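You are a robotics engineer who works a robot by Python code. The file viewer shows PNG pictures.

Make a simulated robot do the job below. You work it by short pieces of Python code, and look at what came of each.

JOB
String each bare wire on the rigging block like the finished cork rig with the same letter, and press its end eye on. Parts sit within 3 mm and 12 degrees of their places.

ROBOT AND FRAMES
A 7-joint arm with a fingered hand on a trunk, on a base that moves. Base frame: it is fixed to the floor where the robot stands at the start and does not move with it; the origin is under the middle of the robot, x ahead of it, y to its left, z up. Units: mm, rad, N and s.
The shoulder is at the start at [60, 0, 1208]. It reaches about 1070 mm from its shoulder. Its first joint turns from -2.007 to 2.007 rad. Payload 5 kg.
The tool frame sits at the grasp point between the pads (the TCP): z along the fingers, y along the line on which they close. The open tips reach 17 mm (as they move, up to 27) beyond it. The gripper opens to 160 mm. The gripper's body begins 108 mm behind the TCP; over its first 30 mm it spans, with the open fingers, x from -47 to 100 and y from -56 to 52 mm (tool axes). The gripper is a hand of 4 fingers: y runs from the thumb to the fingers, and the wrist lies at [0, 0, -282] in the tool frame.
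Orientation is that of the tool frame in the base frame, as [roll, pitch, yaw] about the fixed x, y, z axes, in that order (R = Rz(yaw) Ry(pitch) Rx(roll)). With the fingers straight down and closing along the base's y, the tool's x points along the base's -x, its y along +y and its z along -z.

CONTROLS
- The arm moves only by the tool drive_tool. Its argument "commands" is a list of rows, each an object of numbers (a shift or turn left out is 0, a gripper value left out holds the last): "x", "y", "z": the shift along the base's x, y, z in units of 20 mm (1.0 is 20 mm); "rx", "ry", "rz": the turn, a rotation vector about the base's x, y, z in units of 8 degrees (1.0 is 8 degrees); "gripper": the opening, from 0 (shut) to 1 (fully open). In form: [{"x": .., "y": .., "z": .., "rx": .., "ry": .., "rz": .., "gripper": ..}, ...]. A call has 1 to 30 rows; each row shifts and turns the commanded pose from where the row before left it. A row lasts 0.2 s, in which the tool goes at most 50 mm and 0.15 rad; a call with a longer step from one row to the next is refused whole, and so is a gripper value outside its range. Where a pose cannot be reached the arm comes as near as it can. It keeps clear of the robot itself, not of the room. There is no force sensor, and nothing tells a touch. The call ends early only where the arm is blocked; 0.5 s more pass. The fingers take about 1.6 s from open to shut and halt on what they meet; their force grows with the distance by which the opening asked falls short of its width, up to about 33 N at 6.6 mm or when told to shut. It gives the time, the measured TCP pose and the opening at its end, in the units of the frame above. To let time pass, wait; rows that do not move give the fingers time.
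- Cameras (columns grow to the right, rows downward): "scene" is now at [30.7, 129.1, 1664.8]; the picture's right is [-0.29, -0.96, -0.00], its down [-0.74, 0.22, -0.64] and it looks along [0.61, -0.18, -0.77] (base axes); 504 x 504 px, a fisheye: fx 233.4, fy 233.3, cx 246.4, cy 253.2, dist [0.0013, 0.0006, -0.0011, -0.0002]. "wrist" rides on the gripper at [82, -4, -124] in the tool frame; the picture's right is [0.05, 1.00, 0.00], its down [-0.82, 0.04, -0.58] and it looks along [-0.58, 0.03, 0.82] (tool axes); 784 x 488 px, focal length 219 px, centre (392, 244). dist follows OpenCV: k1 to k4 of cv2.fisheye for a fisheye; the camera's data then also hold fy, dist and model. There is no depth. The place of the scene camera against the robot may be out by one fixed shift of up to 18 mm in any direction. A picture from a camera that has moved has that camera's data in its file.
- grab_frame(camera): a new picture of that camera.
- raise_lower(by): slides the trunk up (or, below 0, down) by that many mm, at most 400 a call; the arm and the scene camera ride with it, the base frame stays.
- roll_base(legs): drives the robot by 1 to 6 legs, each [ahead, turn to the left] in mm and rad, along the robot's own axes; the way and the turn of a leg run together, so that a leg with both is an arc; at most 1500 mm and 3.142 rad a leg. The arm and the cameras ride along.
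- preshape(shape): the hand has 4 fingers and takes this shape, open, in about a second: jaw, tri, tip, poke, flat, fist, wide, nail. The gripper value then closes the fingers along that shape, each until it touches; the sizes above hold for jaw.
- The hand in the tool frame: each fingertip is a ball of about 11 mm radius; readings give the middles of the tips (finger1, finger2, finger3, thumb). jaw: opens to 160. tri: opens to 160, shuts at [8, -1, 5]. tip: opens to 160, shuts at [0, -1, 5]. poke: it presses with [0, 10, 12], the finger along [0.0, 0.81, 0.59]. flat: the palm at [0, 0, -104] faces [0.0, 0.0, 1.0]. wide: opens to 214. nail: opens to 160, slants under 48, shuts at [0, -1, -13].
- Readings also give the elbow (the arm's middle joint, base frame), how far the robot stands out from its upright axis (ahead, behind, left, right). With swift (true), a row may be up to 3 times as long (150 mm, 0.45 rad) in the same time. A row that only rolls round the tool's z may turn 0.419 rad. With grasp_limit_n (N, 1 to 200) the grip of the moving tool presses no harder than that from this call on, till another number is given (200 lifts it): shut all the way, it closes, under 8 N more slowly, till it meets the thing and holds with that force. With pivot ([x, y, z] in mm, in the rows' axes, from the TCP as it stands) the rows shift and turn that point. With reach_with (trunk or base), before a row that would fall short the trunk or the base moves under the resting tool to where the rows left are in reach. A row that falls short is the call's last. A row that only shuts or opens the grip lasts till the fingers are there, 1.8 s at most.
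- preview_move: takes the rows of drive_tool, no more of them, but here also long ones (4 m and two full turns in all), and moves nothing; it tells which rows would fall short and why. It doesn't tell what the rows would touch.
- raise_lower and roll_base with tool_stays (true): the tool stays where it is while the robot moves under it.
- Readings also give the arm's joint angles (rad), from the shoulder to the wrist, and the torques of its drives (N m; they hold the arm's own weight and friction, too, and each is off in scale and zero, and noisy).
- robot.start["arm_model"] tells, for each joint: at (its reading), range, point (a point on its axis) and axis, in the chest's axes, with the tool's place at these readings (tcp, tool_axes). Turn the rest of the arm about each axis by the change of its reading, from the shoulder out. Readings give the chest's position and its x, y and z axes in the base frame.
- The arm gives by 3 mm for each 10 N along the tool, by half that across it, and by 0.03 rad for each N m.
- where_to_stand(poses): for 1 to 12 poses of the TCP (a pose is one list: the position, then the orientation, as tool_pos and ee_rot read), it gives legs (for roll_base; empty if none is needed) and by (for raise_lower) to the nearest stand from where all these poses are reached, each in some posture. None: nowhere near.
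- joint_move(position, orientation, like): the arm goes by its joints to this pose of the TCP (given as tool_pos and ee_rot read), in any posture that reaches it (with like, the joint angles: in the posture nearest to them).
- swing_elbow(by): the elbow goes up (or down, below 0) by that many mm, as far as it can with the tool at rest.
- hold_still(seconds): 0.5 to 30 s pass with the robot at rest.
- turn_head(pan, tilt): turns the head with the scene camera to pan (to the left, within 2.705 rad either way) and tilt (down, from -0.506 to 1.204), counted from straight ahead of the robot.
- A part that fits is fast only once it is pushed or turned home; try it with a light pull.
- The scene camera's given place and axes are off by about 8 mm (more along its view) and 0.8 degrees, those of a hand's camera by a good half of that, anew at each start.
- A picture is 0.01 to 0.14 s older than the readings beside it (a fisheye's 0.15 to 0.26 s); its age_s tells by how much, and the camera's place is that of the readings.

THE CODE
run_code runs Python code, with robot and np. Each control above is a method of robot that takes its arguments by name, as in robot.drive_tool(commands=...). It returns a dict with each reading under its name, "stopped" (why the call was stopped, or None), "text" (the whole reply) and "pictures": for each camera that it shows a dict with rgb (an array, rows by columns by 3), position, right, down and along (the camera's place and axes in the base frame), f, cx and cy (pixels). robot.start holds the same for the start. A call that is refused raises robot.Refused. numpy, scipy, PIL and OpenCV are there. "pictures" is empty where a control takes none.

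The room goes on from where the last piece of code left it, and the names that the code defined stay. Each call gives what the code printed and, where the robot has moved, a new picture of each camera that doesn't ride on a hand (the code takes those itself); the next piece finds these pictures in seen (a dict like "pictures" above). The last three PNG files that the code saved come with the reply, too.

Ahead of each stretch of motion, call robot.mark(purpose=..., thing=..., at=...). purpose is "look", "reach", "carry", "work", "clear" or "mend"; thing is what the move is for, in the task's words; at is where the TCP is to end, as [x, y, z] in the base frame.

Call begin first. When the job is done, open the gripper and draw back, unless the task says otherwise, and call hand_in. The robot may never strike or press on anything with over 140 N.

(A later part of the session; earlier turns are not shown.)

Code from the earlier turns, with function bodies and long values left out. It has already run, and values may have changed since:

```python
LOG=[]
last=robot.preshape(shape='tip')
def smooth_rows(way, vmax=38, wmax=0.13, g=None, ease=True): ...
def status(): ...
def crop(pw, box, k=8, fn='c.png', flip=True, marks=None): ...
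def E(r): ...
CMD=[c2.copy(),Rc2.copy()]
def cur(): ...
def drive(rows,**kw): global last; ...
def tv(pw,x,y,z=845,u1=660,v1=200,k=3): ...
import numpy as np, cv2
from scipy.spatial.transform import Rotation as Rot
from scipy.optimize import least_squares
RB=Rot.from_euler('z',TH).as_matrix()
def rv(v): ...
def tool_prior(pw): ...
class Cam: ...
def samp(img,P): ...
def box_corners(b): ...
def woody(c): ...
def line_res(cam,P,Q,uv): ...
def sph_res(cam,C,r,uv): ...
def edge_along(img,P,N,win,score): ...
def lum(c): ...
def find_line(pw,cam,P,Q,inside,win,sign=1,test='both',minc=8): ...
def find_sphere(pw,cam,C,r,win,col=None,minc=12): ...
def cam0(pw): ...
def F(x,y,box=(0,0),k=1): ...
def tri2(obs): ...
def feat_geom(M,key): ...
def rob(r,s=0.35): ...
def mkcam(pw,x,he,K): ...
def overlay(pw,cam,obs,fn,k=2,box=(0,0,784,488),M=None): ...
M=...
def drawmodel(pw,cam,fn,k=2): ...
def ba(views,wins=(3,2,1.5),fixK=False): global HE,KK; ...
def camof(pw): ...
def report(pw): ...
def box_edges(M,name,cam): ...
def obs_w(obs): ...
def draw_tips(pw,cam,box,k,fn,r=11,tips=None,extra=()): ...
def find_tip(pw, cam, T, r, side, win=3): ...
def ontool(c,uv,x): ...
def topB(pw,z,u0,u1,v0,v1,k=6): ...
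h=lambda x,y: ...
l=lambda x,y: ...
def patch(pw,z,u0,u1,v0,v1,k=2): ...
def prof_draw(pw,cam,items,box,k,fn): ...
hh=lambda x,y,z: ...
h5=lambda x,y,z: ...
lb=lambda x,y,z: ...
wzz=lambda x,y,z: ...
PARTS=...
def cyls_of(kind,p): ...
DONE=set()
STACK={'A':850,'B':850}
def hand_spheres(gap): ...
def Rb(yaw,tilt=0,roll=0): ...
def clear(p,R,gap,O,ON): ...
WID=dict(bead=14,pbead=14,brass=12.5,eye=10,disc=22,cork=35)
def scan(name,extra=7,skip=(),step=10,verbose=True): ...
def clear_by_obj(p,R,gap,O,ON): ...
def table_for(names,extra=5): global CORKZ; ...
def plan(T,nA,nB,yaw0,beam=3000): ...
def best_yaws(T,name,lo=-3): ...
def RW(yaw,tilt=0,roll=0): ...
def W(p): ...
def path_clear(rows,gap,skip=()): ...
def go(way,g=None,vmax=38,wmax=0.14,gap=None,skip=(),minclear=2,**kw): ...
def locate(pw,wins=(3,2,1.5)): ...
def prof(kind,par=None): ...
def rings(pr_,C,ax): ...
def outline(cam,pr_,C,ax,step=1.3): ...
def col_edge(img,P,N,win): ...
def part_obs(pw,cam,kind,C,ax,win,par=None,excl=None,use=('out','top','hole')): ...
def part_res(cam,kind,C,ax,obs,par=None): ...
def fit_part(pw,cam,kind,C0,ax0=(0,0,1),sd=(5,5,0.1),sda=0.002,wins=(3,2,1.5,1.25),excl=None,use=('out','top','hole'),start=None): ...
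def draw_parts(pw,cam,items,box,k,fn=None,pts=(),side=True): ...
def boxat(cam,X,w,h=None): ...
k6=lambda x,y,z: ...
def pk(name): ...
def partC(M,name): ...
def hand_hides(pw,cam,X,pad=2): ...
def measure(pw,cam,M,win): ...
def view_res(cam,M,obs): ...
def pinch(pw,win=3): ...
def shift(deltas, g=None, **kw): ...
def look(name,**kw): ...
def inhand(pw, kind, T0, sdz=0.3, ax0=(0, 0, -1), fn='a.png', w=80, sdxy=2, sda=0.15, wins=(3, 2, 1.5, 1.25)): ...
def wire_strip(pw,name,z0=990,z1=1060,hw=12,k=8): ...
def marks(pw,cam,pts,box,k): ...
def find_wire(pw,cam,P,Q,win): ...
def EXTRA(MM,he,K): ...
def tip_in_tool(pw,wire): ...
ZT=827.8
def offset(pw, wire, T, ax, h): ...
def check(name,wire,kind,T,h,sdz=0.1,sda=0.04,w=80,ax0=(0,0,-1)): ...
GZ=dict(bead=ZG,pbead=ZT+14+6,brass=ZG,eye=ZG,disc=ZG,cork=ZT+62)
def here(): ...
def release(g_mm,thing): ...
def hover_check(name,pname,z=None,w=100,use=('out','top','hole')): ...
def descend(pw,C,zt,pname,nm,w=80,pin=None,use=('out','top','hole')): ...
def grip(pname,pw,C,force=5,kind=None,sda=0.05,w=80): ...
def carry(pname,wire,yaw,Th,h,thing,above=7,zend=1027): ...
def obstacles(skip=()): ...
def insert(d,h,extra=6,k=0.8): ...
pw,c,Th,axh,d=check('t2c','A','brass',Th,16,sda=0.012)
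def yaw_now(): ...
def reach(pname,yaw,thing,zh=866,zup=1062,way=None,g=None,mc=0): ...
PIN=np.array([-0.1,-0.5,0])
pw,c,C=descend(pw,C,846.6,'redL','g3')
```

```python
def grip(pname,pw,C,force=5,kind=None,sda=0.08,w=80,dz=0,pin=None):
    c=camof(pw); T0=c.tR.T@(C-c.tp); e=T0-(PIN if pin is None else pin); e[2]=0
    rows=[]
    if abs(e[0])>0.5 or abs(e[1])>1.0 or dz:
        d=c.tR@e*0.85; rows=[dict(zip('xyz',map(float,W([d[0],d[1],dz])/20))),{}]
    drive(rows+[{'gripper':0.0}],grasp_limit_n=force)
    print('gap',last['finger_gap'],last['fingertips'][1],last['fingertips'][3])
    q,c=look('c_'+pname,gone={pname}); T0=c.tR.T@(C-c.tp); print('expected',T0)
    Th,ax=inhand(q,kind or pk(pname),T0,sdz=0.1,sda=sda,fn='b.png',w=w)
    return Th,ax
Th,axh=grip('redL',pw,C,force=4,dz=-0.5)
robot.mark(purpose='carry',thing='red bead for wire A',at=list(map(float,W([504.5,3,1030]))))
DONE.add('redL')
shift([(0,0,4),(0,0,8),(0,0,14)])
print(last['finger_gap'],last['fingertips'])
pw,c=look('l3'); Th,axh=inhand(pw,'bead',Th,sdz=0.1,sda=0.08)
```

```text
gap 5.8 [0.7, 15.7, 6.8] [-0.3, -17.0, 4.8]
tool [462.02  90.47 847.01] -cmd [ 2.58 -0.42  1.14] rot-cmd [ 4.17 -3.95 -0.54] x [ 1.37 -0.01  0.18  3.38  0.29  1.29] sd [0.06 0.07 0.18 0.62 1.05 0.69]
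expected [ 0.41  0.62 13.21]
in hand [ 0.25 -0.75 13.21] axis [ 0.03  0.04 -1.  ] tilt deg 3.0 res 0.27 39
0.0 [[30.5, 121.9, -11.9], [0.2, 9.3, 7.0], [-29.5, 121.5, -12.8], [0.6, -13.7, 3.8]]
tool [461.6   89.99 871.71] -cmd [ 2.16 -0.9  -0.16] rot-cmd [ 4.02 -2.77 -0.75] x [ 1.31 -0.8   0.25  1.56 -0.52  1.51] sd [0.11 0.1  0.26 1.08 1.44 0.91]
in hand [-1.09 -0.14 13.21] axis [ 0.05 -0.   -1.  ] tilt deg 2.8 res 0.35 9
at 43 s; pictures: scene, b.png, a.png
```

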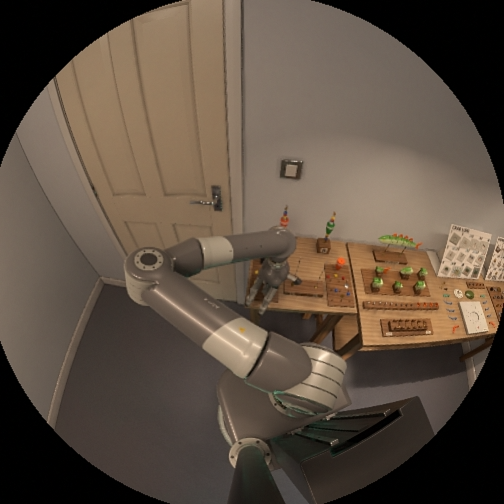

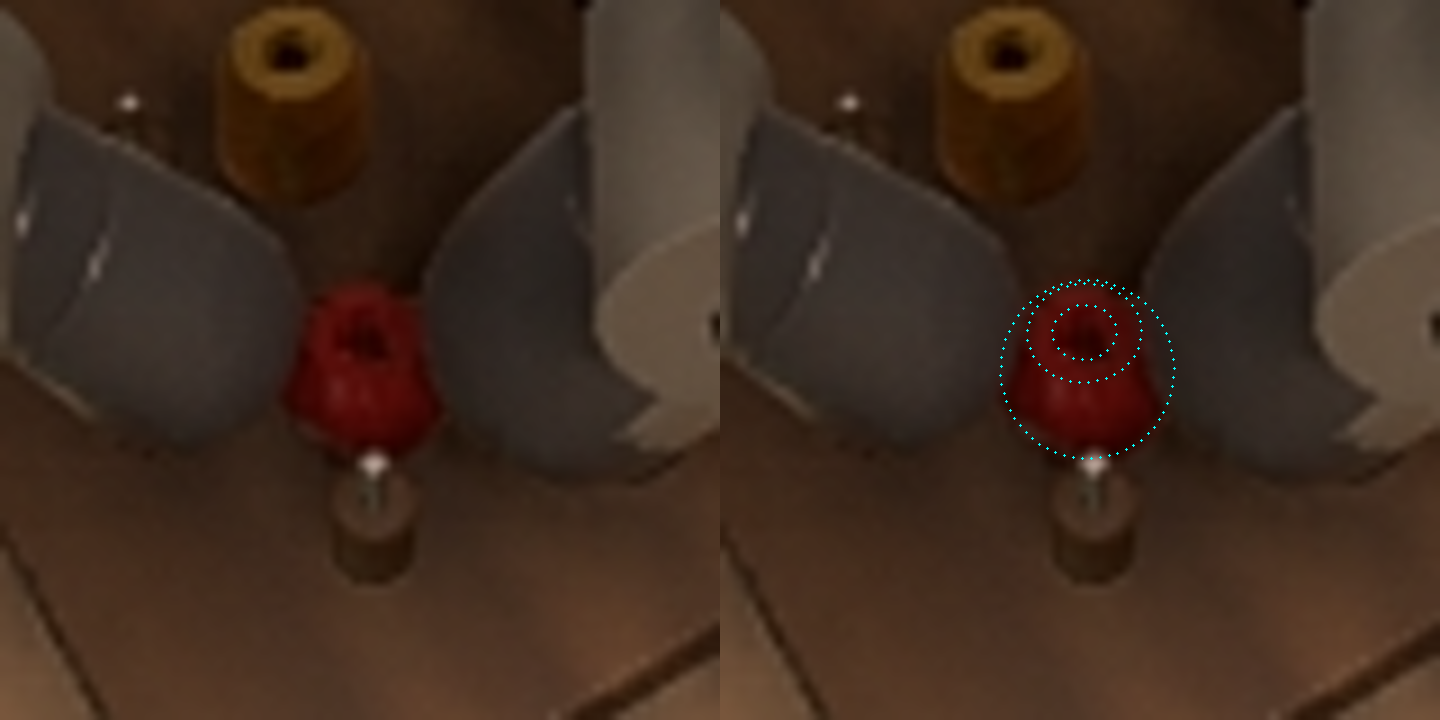

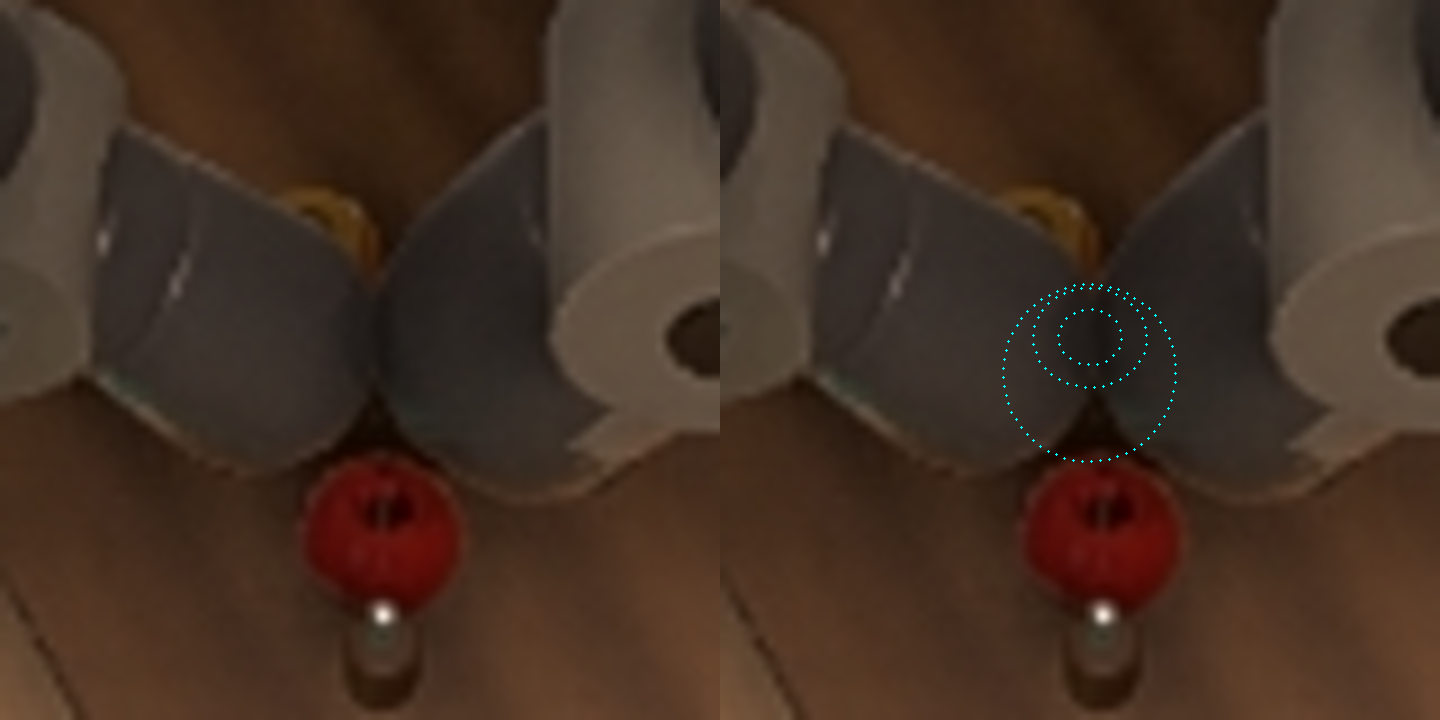

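```python
DONE.discard('redL')
robot.mark(purpose='mend',thing='red bead for wire A',at=list(map(float,cur()[0])))
last=robot.preshape(shape='nail'); print(last['fingertips'],last['finger_gap'])
drive([{'gripper':22/160}]); print(last['fingertips'],last['finger_gap'])
pw,c=look('n1'); N1=pw
crop(pw,(0,0,784,488),2,'w.png'); draw_tips(pw,c,(290,190,500,300),7,'a.png',tips=[pw['tips'][1]],extra=[(pw['tips'][3],13)])
```

```text
[[30.2, 123.4, -14.8], [0.6, 86.6, 7.5], [-29.7, 124.0, -15.1], [0.4, -86.6, 6.6]] 159.9
[[30.1, 123.5, -14.5], [0.8, 19.9, -11.3], [-30.5, 120.0, -11.2], [-0.2, -24.8, -13.4]] 21.8
tool [461.64  89.9  871.53] -cmd [ 2.2  -0.99 -0.34] rot-cmd [ 3.42 -1.35 -0.77] x [ 1.39 -0.77  0.3   1.72 -0.13  1.61] sd [0.1  0.1  0.25 1.05 1.4  0.92]
at 48 s; pictures: scene, w.png, a.png
```

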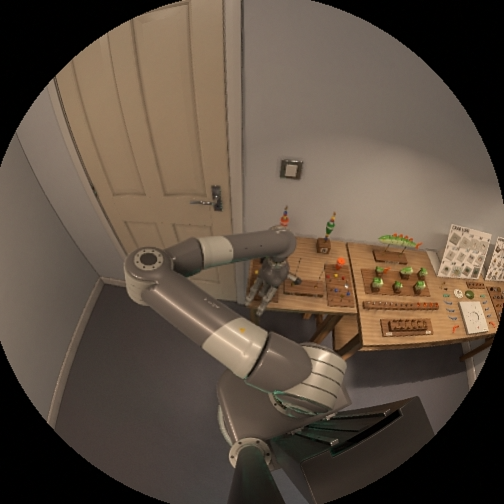

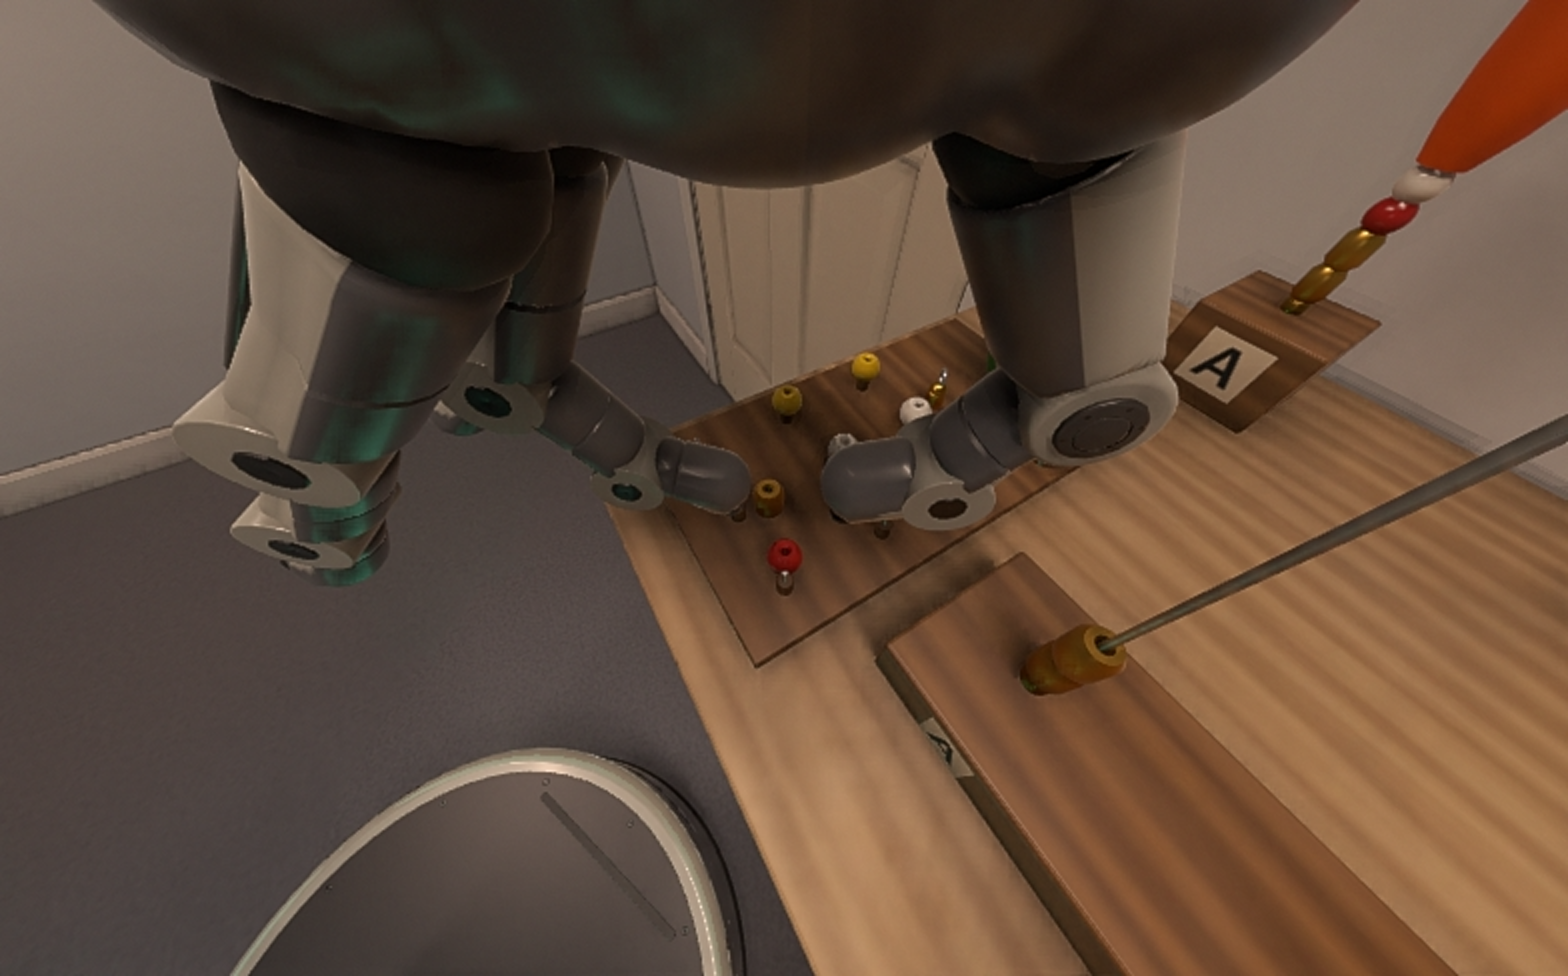

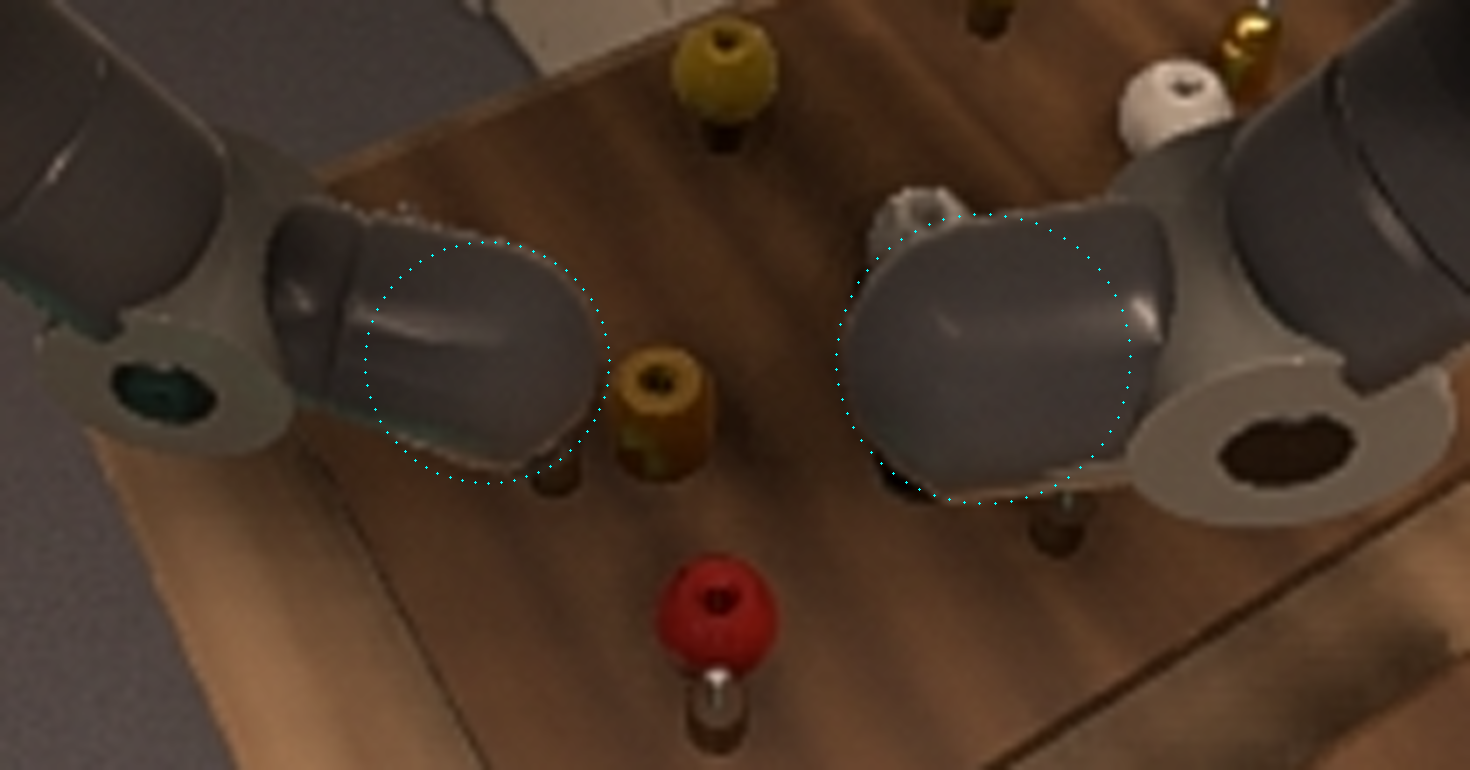

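```python
print('finger dip',ontool(c,F(163,393,(290,190),7),12),'thumb dip',ontool(c,F(1288,451,(290,190),7),14))
print('finger pip',ontool(c,F(487,401,(0,0),2),13),'thumb pip',ontool(c,F(1101,428,(0,0),2),16))
_hs_tip=hand_spheres
MODE='nail'
def hand_spheres(gap):
    if MODE=='tip' or gap>60: return _hs_tip(gap)
    S0,N0=_hs_tip(gap); keep=[n in('palm','camera','splay') for n in N0]; S=list(S0[keep]);N=[n for n,k in zip(N0,keep) if k]; g=gap/2
    def cap(a,b,ra,rb,nm):
        a=np.array(a,float);b=np.array(b,float);n=int(np.linalg.norm(b-a)/4)+2
        for t in np.linspace(0,1,n): S.append([*(a+(b-a)*t),ra+(rb-ra)*t]);N.append(nm)
    cap((0,g+10,-11.5),(0,g+35,-20),11,11,'finger');cap((-3,g+35,-20),(3,g+35,-20),11.5,11.5,'finger');cap((0,g+35,-20),(0,g*.7+59,-55),12,15,'finger');cap((0,g*.7+59,-55),(0,42,-104),15,16,'finger')
    cap((0,-g-13.5,-13.5),(0,-g-37,-20),13,13,'thumb');cap((-3,-g-37,-20),(3,-g-37,-20),13,13,'thumb');cap((0,-g-37,-20),(0,-g*.7-62,-54),14,17,'thumb');cap((0,-g*.7-62,-54),(0,-42,-104),18,19,'thumb')
    for sx in (-1,1): cap((29.5*sx,124,-14),(30*sx,120,-11),11.5,11.5,'splay')
    return np.array(S),N
def pinch(pw,win=3):
    c=camof(pw); out=[]; g=pw['gap']/2
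    TT=((np.array([0,g+11,6.1]),11.15,-1),(np.array([0,-g-13,4.1]),13,1)) if MODE=='tip' else ((np.array([0,g+10,-11.5]),11.15,-1),(np.array([0,-g-13.5,-13.5]),13,1))
    for T,r,sg in TT:
        x=T[:2].copy()
        for w in (win,1.5):
            p_=find_tip(pw,c,np.r_[x,T[2]],r,sg,w)
            if len(p_)<6: break
            x=least_squares(lambda x:np.r_[rob(sph_res(c,c.tp+c.tR@np.r_[x,T[2]],r,p_))/.4,(x-T[:2])/1.0],x).x
        out.append(x)
    f_,t_=out; return np.array([(f_[0]+t_[0])/2,(f_[1]-11.15+t_[1]+13)/2]),f_[1]-11.15-t_[1]-13,f_,t_
C,ax,e,n=fit_part(pw,c,'bead',PARTS['redL'][1],excl=lambda p,N:hand_hides(pw,c,c.ray(p),0.5)); print(C,e,n)
PARTS['redL']=('bead',C)
O,ON=obstacles(('redL',))
print([(y,round(clear(np.r_[C[:2],ZT+2],Rb(y),22,O,ON)[0],1)) for y in range(36,70,4)])
```

```text
finger dip [ 12.    44.32 -20.75] thumb dip [ 14.   -47.3  -21.72]
finger pip [ 13.    65.12 -56.07] thumb pip [ 16.   -67.89 -57.53]
[462.52  88.36 833.8 ] 0.2294221343612577 63
[(36, np.float64(-4.4)), (40, np.float64(-1.4)), (44, np.float64(0.9)), (48, np.float64(3.5)), (52, np.float64(5.9)), (56, np.float64(3.1)), (60, np.float64(0.6)), (64, np.float64(-1.7)), (68, np.float64(-3.9))]
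at 48 s; pictures: none, as the robot has not moved
```

```python
def move_true(pw,tgt,yaw=None,fr=((1,0.2),(0,0.4),(0,0.3),(0,0.1)),R=None):
    # shift so that the TCP (as seen by the camera) gets to tgt; the sideways part and the turn come first
    c=camof(pw); d=np.array(tgt)-c.tp; rows=[]
    r=np.zeros(3) if yaw is None and R is None else Rot.from_matrix((RW(yaw) if R is None else RB@R)@cur()[1].T).as_rotvec()
    for a,b in fr:
        row=dict(zip('xyz',map(float,W([d[0]*a,d[1]*a,d[2]*b])/20))); row.update(dict(zip(('rx','ry','rz'),map(float,np.degrees(r)*a/8)))); rows.append(row)
    drive(rows)
PIN=np.array([0.1,-0.8,0])
robot.mark(purpose='reach',thing='red bead for wire A',at=list(map(float,W([C[0],C[1],830]))))
move_true(pw,np.r_[(C-Rb(52)@PIN)[:2],833.5],52,fr=((0.7,0.15),(0.3,0.3),(0,0.3),(0,0.18),(0,0.07)))
pw,c,C=hover_check('n2','redL',w=100); print(last['fingertips'])
```

```text
tool [461.81  89.62 834.19] -cmd [ 2.06 -0.3   0.35] rot-cmd [-0.35 -1.76 -3.62] x [ 1.05 -0.07 -0.02  4.17 -0.49  1.76] sd [0.06 0.07 0.15 0.77 1.32 0.7 ]
part [462.45  88.37 833.8 ] moved [-0.07  0.01 -0.  ] res 0.3 83 in tool [ 0.59 -1.27  0.4 ] pinch (array([ 1.  , -1.13]), np.float64(20.5514861847452))
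[[29.6, 125.0, -15.2], [-1.2, 21.5, -11.5], [-30.1, 125.3, -14.6], [0.3, -24.6, -14.8]]
at 49 s; pictures: scene, a.png
```

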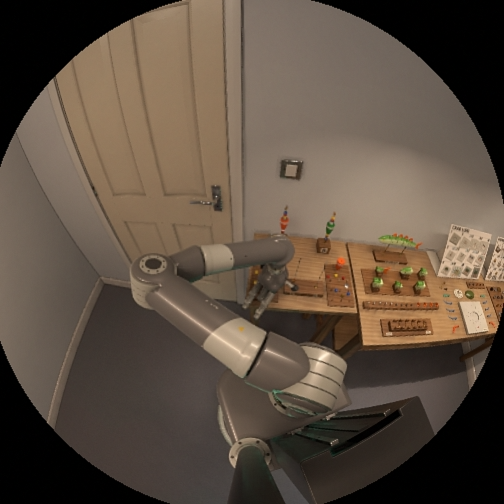

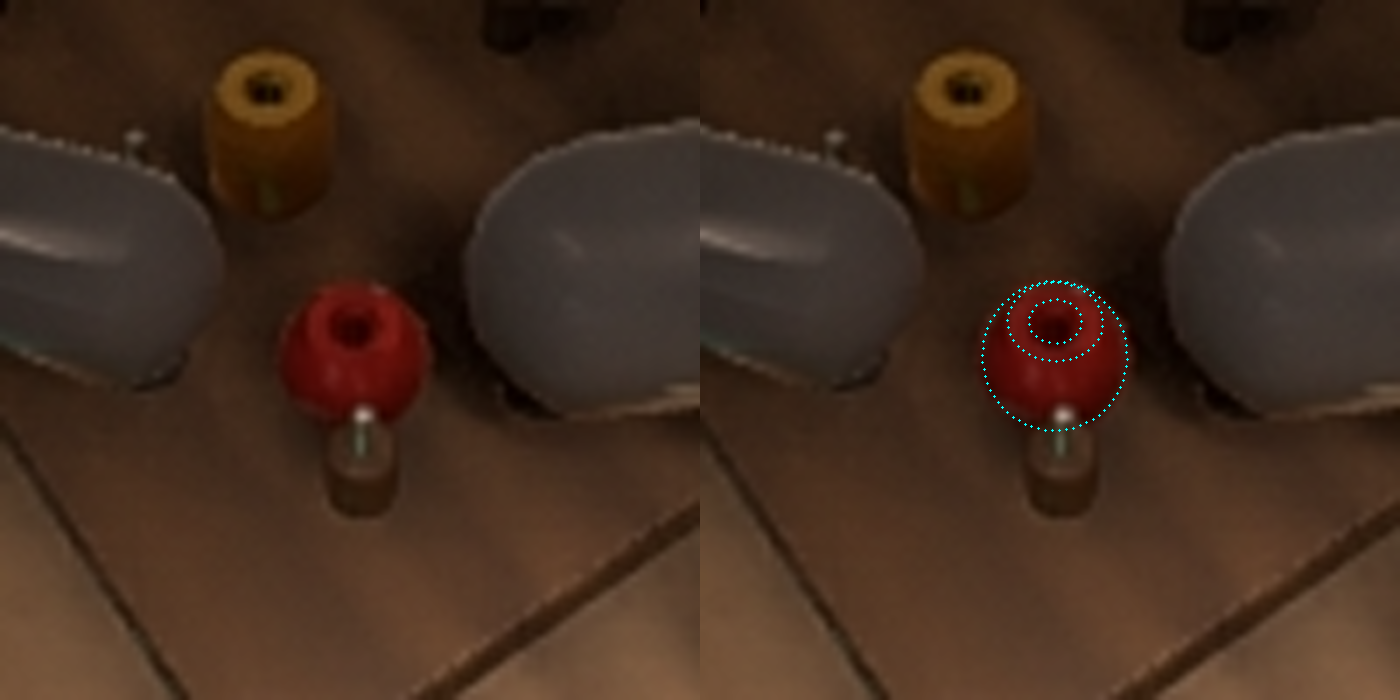

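```python
e=c.tR@np.array([0.3,-0.3,0])
shift([(e[0],e[1],-3),(0,0,-2.5),(0,0,-1)])
pw,c,C=hover_check('n3','redL',w=80); print(last['fingertips'])
```

```text
tool [461.87  89.44 827.32] -cmd [ 2.07 -0.06 -0.01] rot-cmd [-1.3  -1.47 -3.72] x [ 1.21 -0.17 -0.    4.38  0.1   1.76] sd [0.06 0.07 0.15 0.79 1.25 0.7 ]
part [462.42  88.2  833.81] moved [-0.1  -0.16  0.01] res 0.25 87 in tool [ 0.64 -1.18 -6.48] pinch (array([ 0.91, -1.1 ]), np.float64(20.895118296521254))
[[29.6, 125.0, -15.2], [-1.2, 21.5, -11.5], [-30.1, 125.3, -14.6], [0.3, -24.6, -14.8]]
at 50 s; pictures: scene, a.png
```

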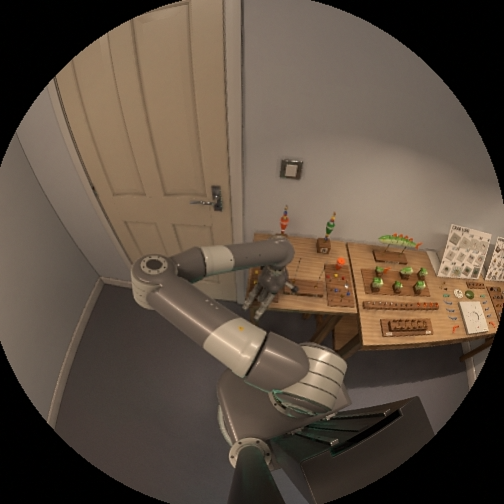

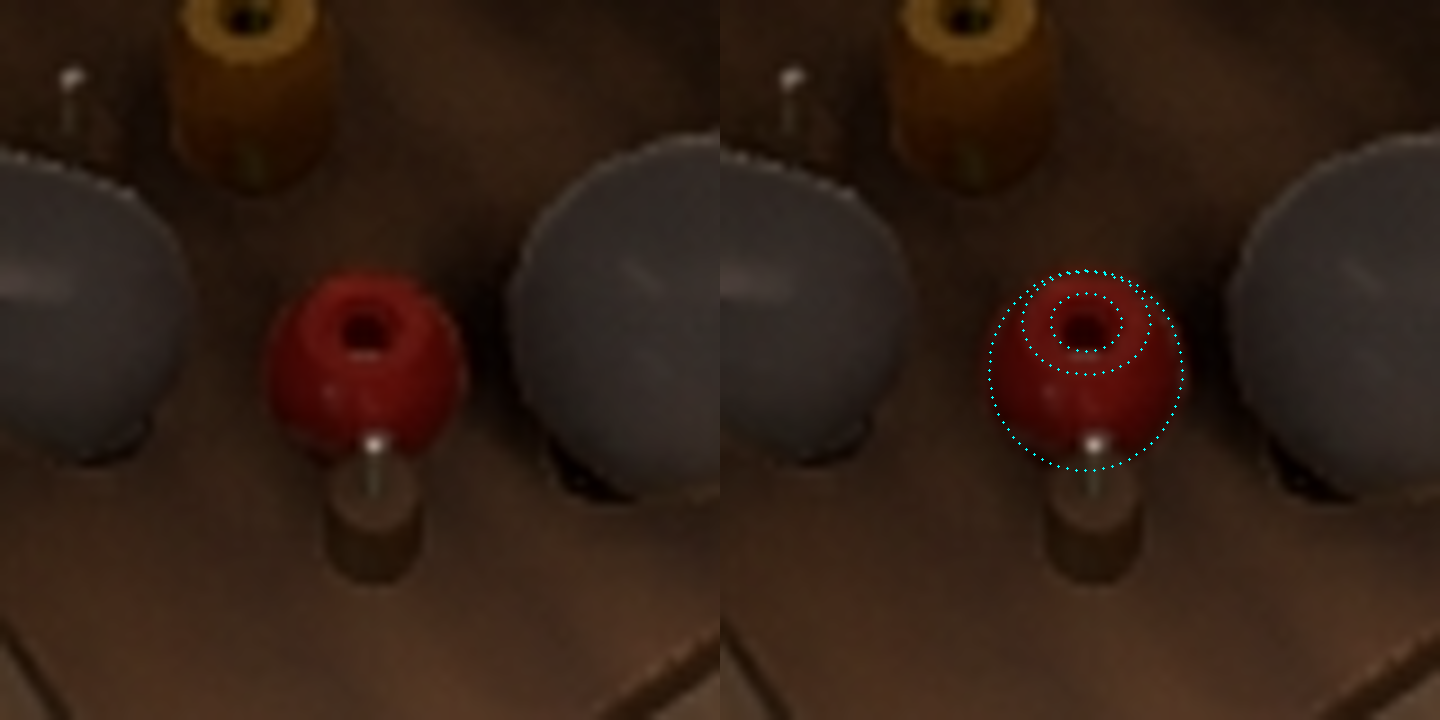

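```python
PIN=np.array([0.6,-1.1,0])
Th,axh=grip('redL',pw,C,force=3,dz=-0.7)
robot.mark(purpose='carry',thing='red bead for wire A',at=list(map(float,W([504.5,3,1012]))))
shift([(0,0,2),(0,0,4)])
print(last['finger_gap'],last['fingertips'])
pw,c=look('l3',gone={'redL'}); Th,axh=inhand(pw,'bead',Th,sdz=0.1,sda=0.08)
```

```text
gap 10.4 [0.0, 14.7, -11.5] [-0.4, -18.9, -12.9]
tool [461.92  89.47 827.06] -cmd [2.08 0.03 0.42] rot-cmd [ 0.43 -2.15 -3.33] x [ 1.2  -0.14  0.06  4.2  -0.14  1.41] sd [0.06 0.07 0.15 0.79 1.28 0.69]
expected [ 0.68 -1.17 -6.75]
in hand [ 0.63 -0.83 -6.75] axis [ 0.03  0.   -1.  ] tilt deg 1.6 res 0.22 72
8.4 [[29.9, 113.3, -5.1], [0.6, 14.1, -11.3], [-30.5, 114.8, -6.6], [0.6, -18.4, -14.0]]
tool [461.95  89.79 833.06] -cmd [2.12 0.36 0.42] rot-cmd [ 0.6  -2.74 -3.69] x [ 1.4   0.12 -0.24  4.58 -0.31  1.35] sd [0.06 0.07 0.15 0.78 1.33 0.71]
in hand [ 0.81 -1.63 -6.75] axis [ 0.04  0.02 -1.  ] tilt deg 2.4 res 0.17 54
at 52 s; pictures: scene, b.png, a.png
```

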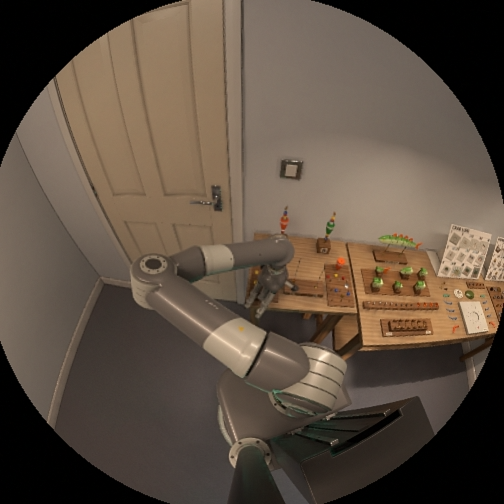

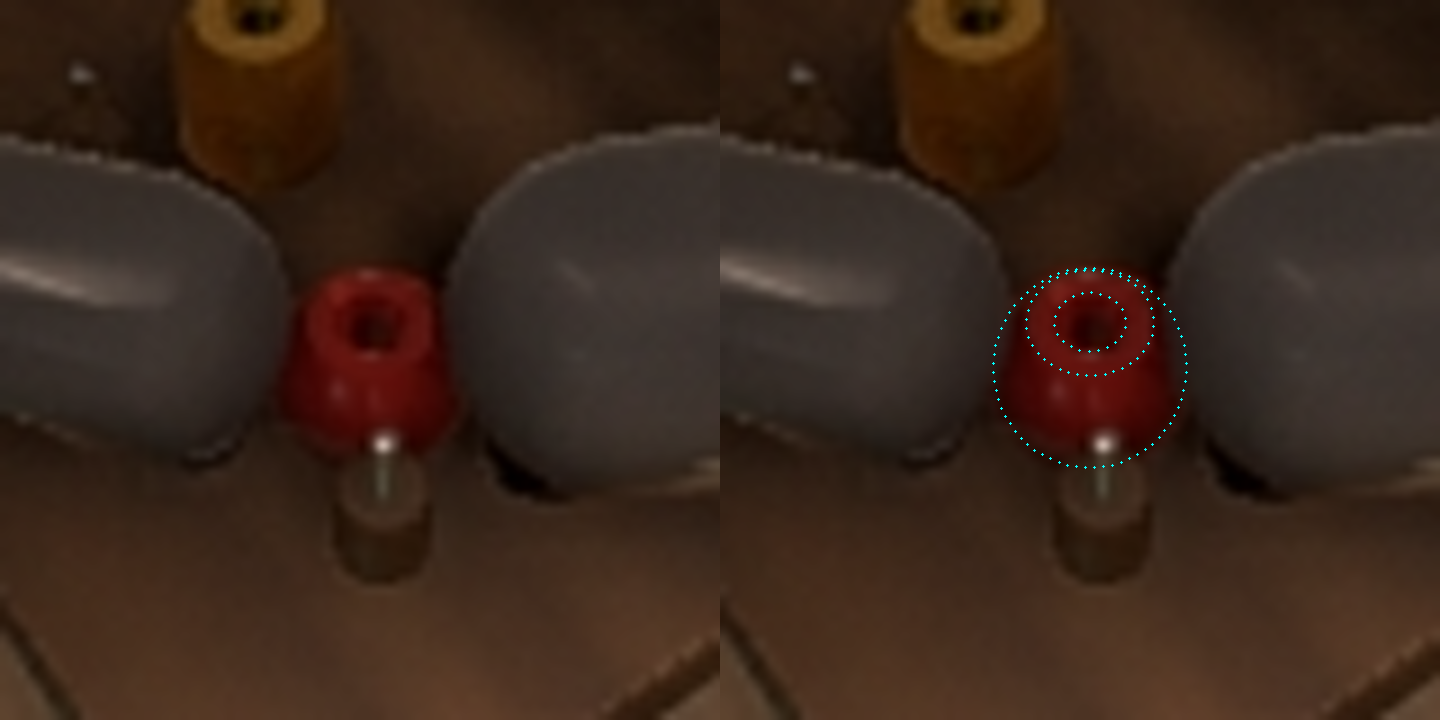

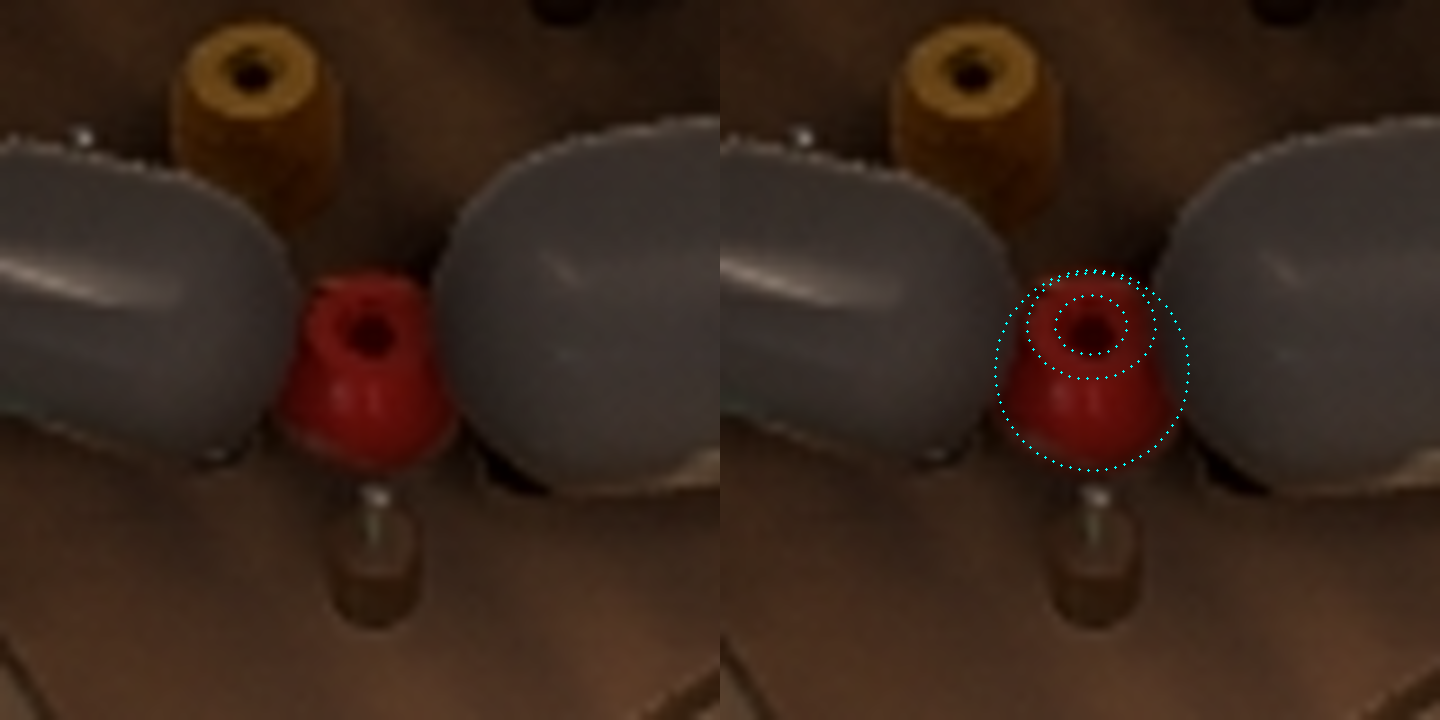

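```python
print(LOG[-2]['tips'])
last=robot.hold_still(seconds=2)
print(last['finger_gap'],last['fingertips'])
pw,c=look('l3b',gone={'redL'}); Th2,axh=inhand(pw,'bead',Th,sdz=0.1,sda=0.08)
```

```text
[[ 29.6 125.  -15.2]
 [  0.   14.7 -11.5]
 [-30.1 125.3 -14.6]
 [ -0.4 -18.9 -12.9]]
8.6 [[30.2, 109.6, -3.6], [-0.4, 13.8, -12.2], [-29.6, 111.7, -3.9], [0.6, -18.4, -14.0]]
tool [461.97  89.74 832.83] -cmd [2.13 0.31 0.19] rot-cmd [-0.67 -1.76 -3.78] x [ 1.45  0.09 -0.36  4.47 -0.04  1.43] sd [0.06 0.07 0.15 0.78 1.33 0.7 ]
in hand [ 0.76 -1.66 -6.75] axis [ 0.   -0.01 -1.  ] tilt deg 0.7 res 0.22 58
at 54 s; pictures: scene, a.png
```

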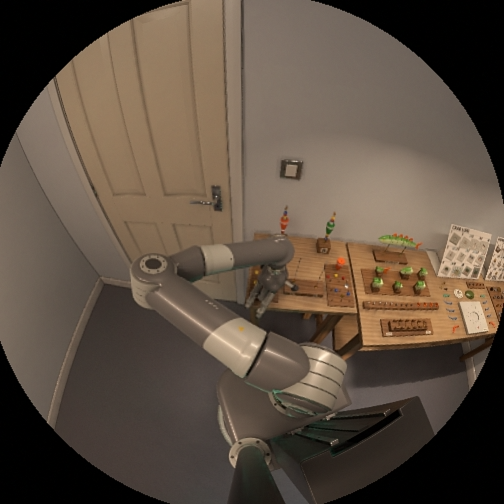

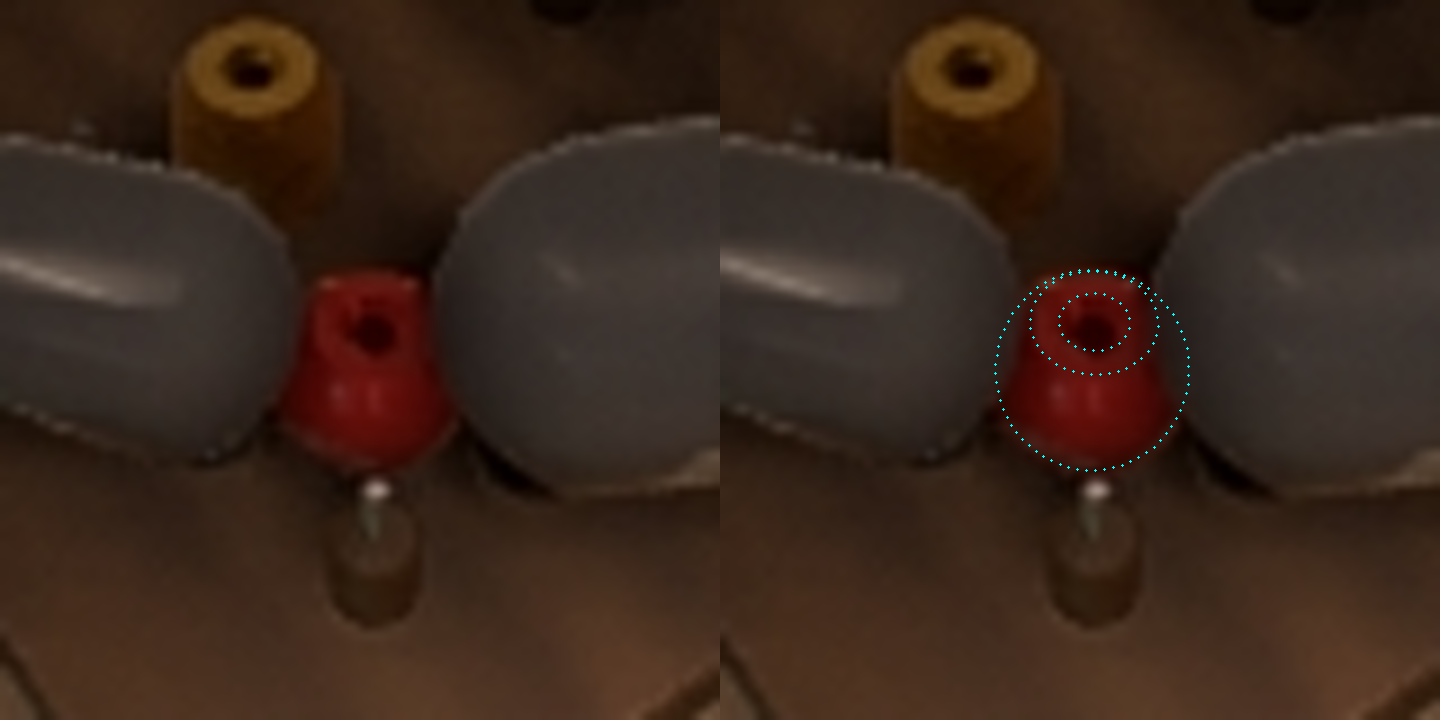

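```python
_hs2=hand_spheres; HOLD=False
def hand_spheres(gap):
    S,N=_hs2(gap)
    if HOLD:
        ex=[[30*sx,y,z,r] for sx in(-1,1) for y,z,r in((100,2,11.5),(110,-3,11.5),(95,-10,12),(90,-22,13),(80,-40,14))]
        S=np.vstack([S,ex]);N=N+['idle']*len(ex)
    return S,N
BIAS={'A':np.array([1.3,0.5,-0.6]),'B':np.array([1.0,0.3,-0.6])}
def carry(pname,wire,yaw,Th,h,thing,above=5,lift=(4,8,16),extra=0):
    global HOLD
    DONE.add(pname); p=here(); t=M['t'+wire]; y0=yaw_now(); HOLD=True
    end=t+[0,0,1.1+above]-Rb(yaw)@(Th+[0,0,h/2])-BIAS[wire]
    robot.mark(purpose='carry',thing=thing,at=list(map(float,W(end-[0,0,above+h+6]))))
    q=p[:2]; e=end[:2]; far=(wire=='A')!=(p[1]>-46); yy=lambda a:y0+(yaw-y0)*a
    best=None
    for dzc in (16,26,38,52):
      for f1 in (0.3,0.15,0.03):
        for late in (0,1):
            zc=end[2]+dzc+extra
            keep=[CMD[0].copy(),CMD[1].copy()]; CMD[0]=CMD[0]+[0,0,sum(lift)]
            way=[(np.r_[q+(e-q)*0.02,p[2]+90],yy(0.1*(1-late))),(np.r_[q+(e-q)*f1,zc-25],yy(0.45*(1-late))),(np.r_[q+(e-q)*(f1+0.18),zc],yy(0.7-0.4*late)),(np.r_[q+(e-q)*0.88,zc],yy(0.95)),(end+[0,0,11],yaw)]
            r2=smooth_rows([(W(a),RW(b)) for a,b in way],vmax=36,wmax=0.14)
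            cl=path_clear(r2[:-2],WID[PARTS[pname][0]]); CMD[0],CMD[1]=keep
            rows=[{'z':z/20} for z in lift]+r2+[{'z':-6/20},{'z':-3.5/20},{'z':-1.5/20}]
            sc=min(cl[0],7)-0.3*len(rows)-dzc*0.02
            if best is None or sc>best[0]+1e-6: best=(sc,rows,cl)
      if best[2][0]>7: break
    _,rows,cl=best; HOLD=False
    t_=robot.preview_move(commands=rows[:30])['text'].split('\n')[0]; print(len(rows),cl,t_)
    if not t_.startswith('every') or cl[0]<0: print('NOT MOVED'); return False
    drive(rows[:30])
    if len(rows)>30: drive(rows[30:])
    status(); return True
Th=np.array([0.6,-1.65,-6.5])
if carry('redL','A',55,Th,12,'red bead for wire A',lift=(8,16)):
    pw,c,Th,axh,d=check('t3','A','bead',Th,12,sda=0.03); print(last['fingertips'])
```

```text
13 (np.float64(7.532911193763326), 'thumb', 'wireA', array([468.,  74., 981.])) every row is in reach
tcpB [ 502.74    4.59 1033.09] rot [3.14, 0.002, -2.596] gap 8.6 q [-0.651, 1.073, -1.56, 2.086, 0.667, 1.583, 2.321] t 56.8
tool [ 504.14    4.9  1032.82] -cmd [ 1.4   0.32 -0.27] rot-cmd [ 0.77 -2.36  6.  ] x [ 0.18 -0.17 -0.55 -0.68 -2.14 -1.04] sd [0.1  0.08 0.18 0.42 0.53 0.4 ]
in hand [ 1.07 -1.64 -6.48] axis [-0.02 -0.01 -1.  ] tilt deg 1.2 res 0.37 58
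offset [ 0.31  0.62 -5.31] in tool [-0.67  0.11  5.31] gap 8.6
[[30.2, 109.6, -3.6], [-0.4, 13.8, -12.2], [-29.6, 111.7, -3.9], [0.6, -18.4, -14.0]]
at 57 s; pictures: scene, a.png
```

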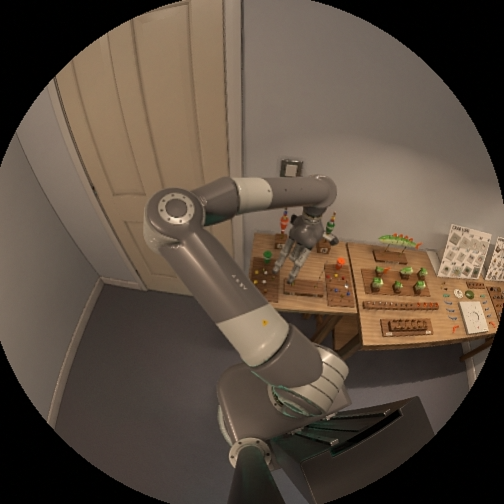

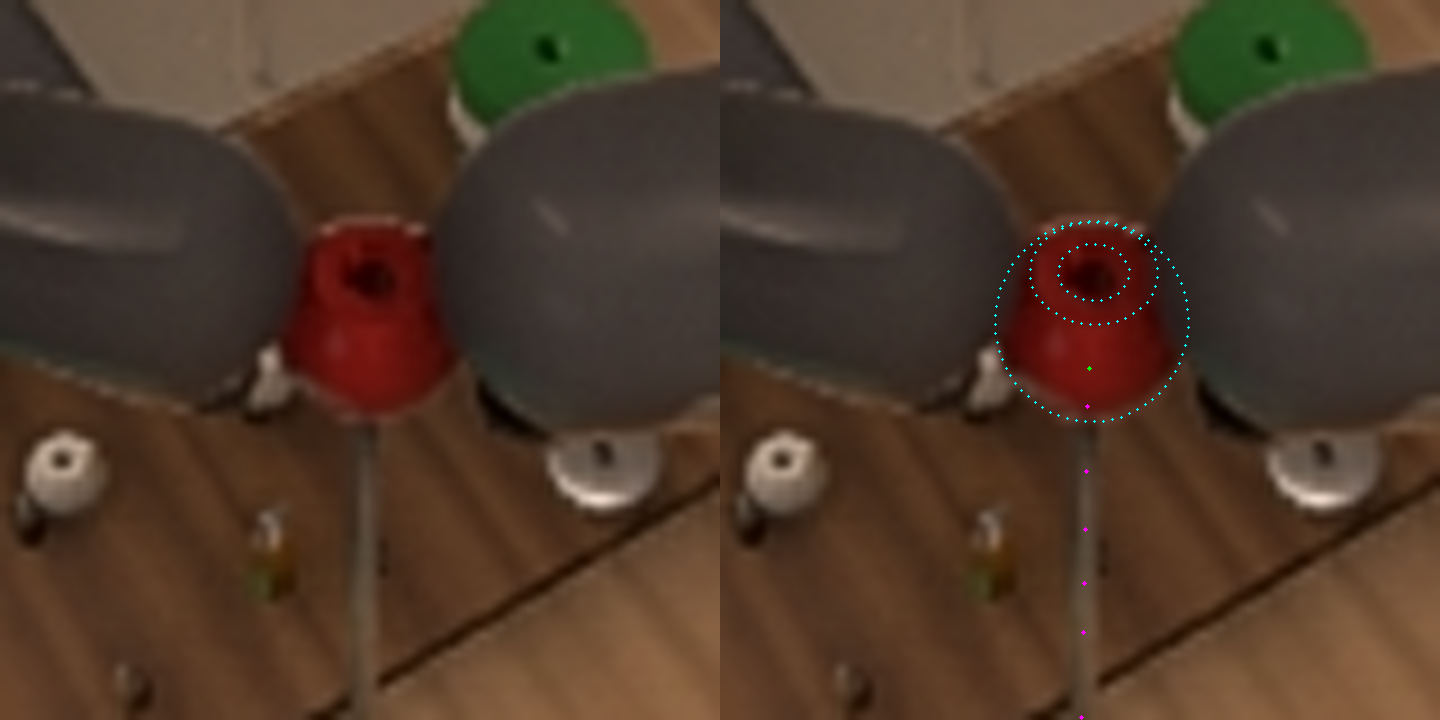

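```python
insert(d,12,extra=5)
pw,c,Th,axh,d=check('t3c','A','bead',Th,12,sda=0.03)
```

```text
tool [ 503.92    5.37 1011.18] -cmd [0.94 0.29 0.4 ] rot-cmd [ 1.69 -1.95  5.86] x [ 0.    0.42  0.03 -0.57 -2.34 -1.44] sd [0.1  0.07 0.16 0.39 0.52 0.39]
in hand [ 0.33 -1.72 -6.47] axis [ 0.    0.01 -1.  ] tilt deg 0.5 res 0.47 54
offset [-0.13 -0.45 16.34] in tool [  0.41  -0.18 -16.34] gap 8.7
at 58 s; pictures: scene, a.png
```

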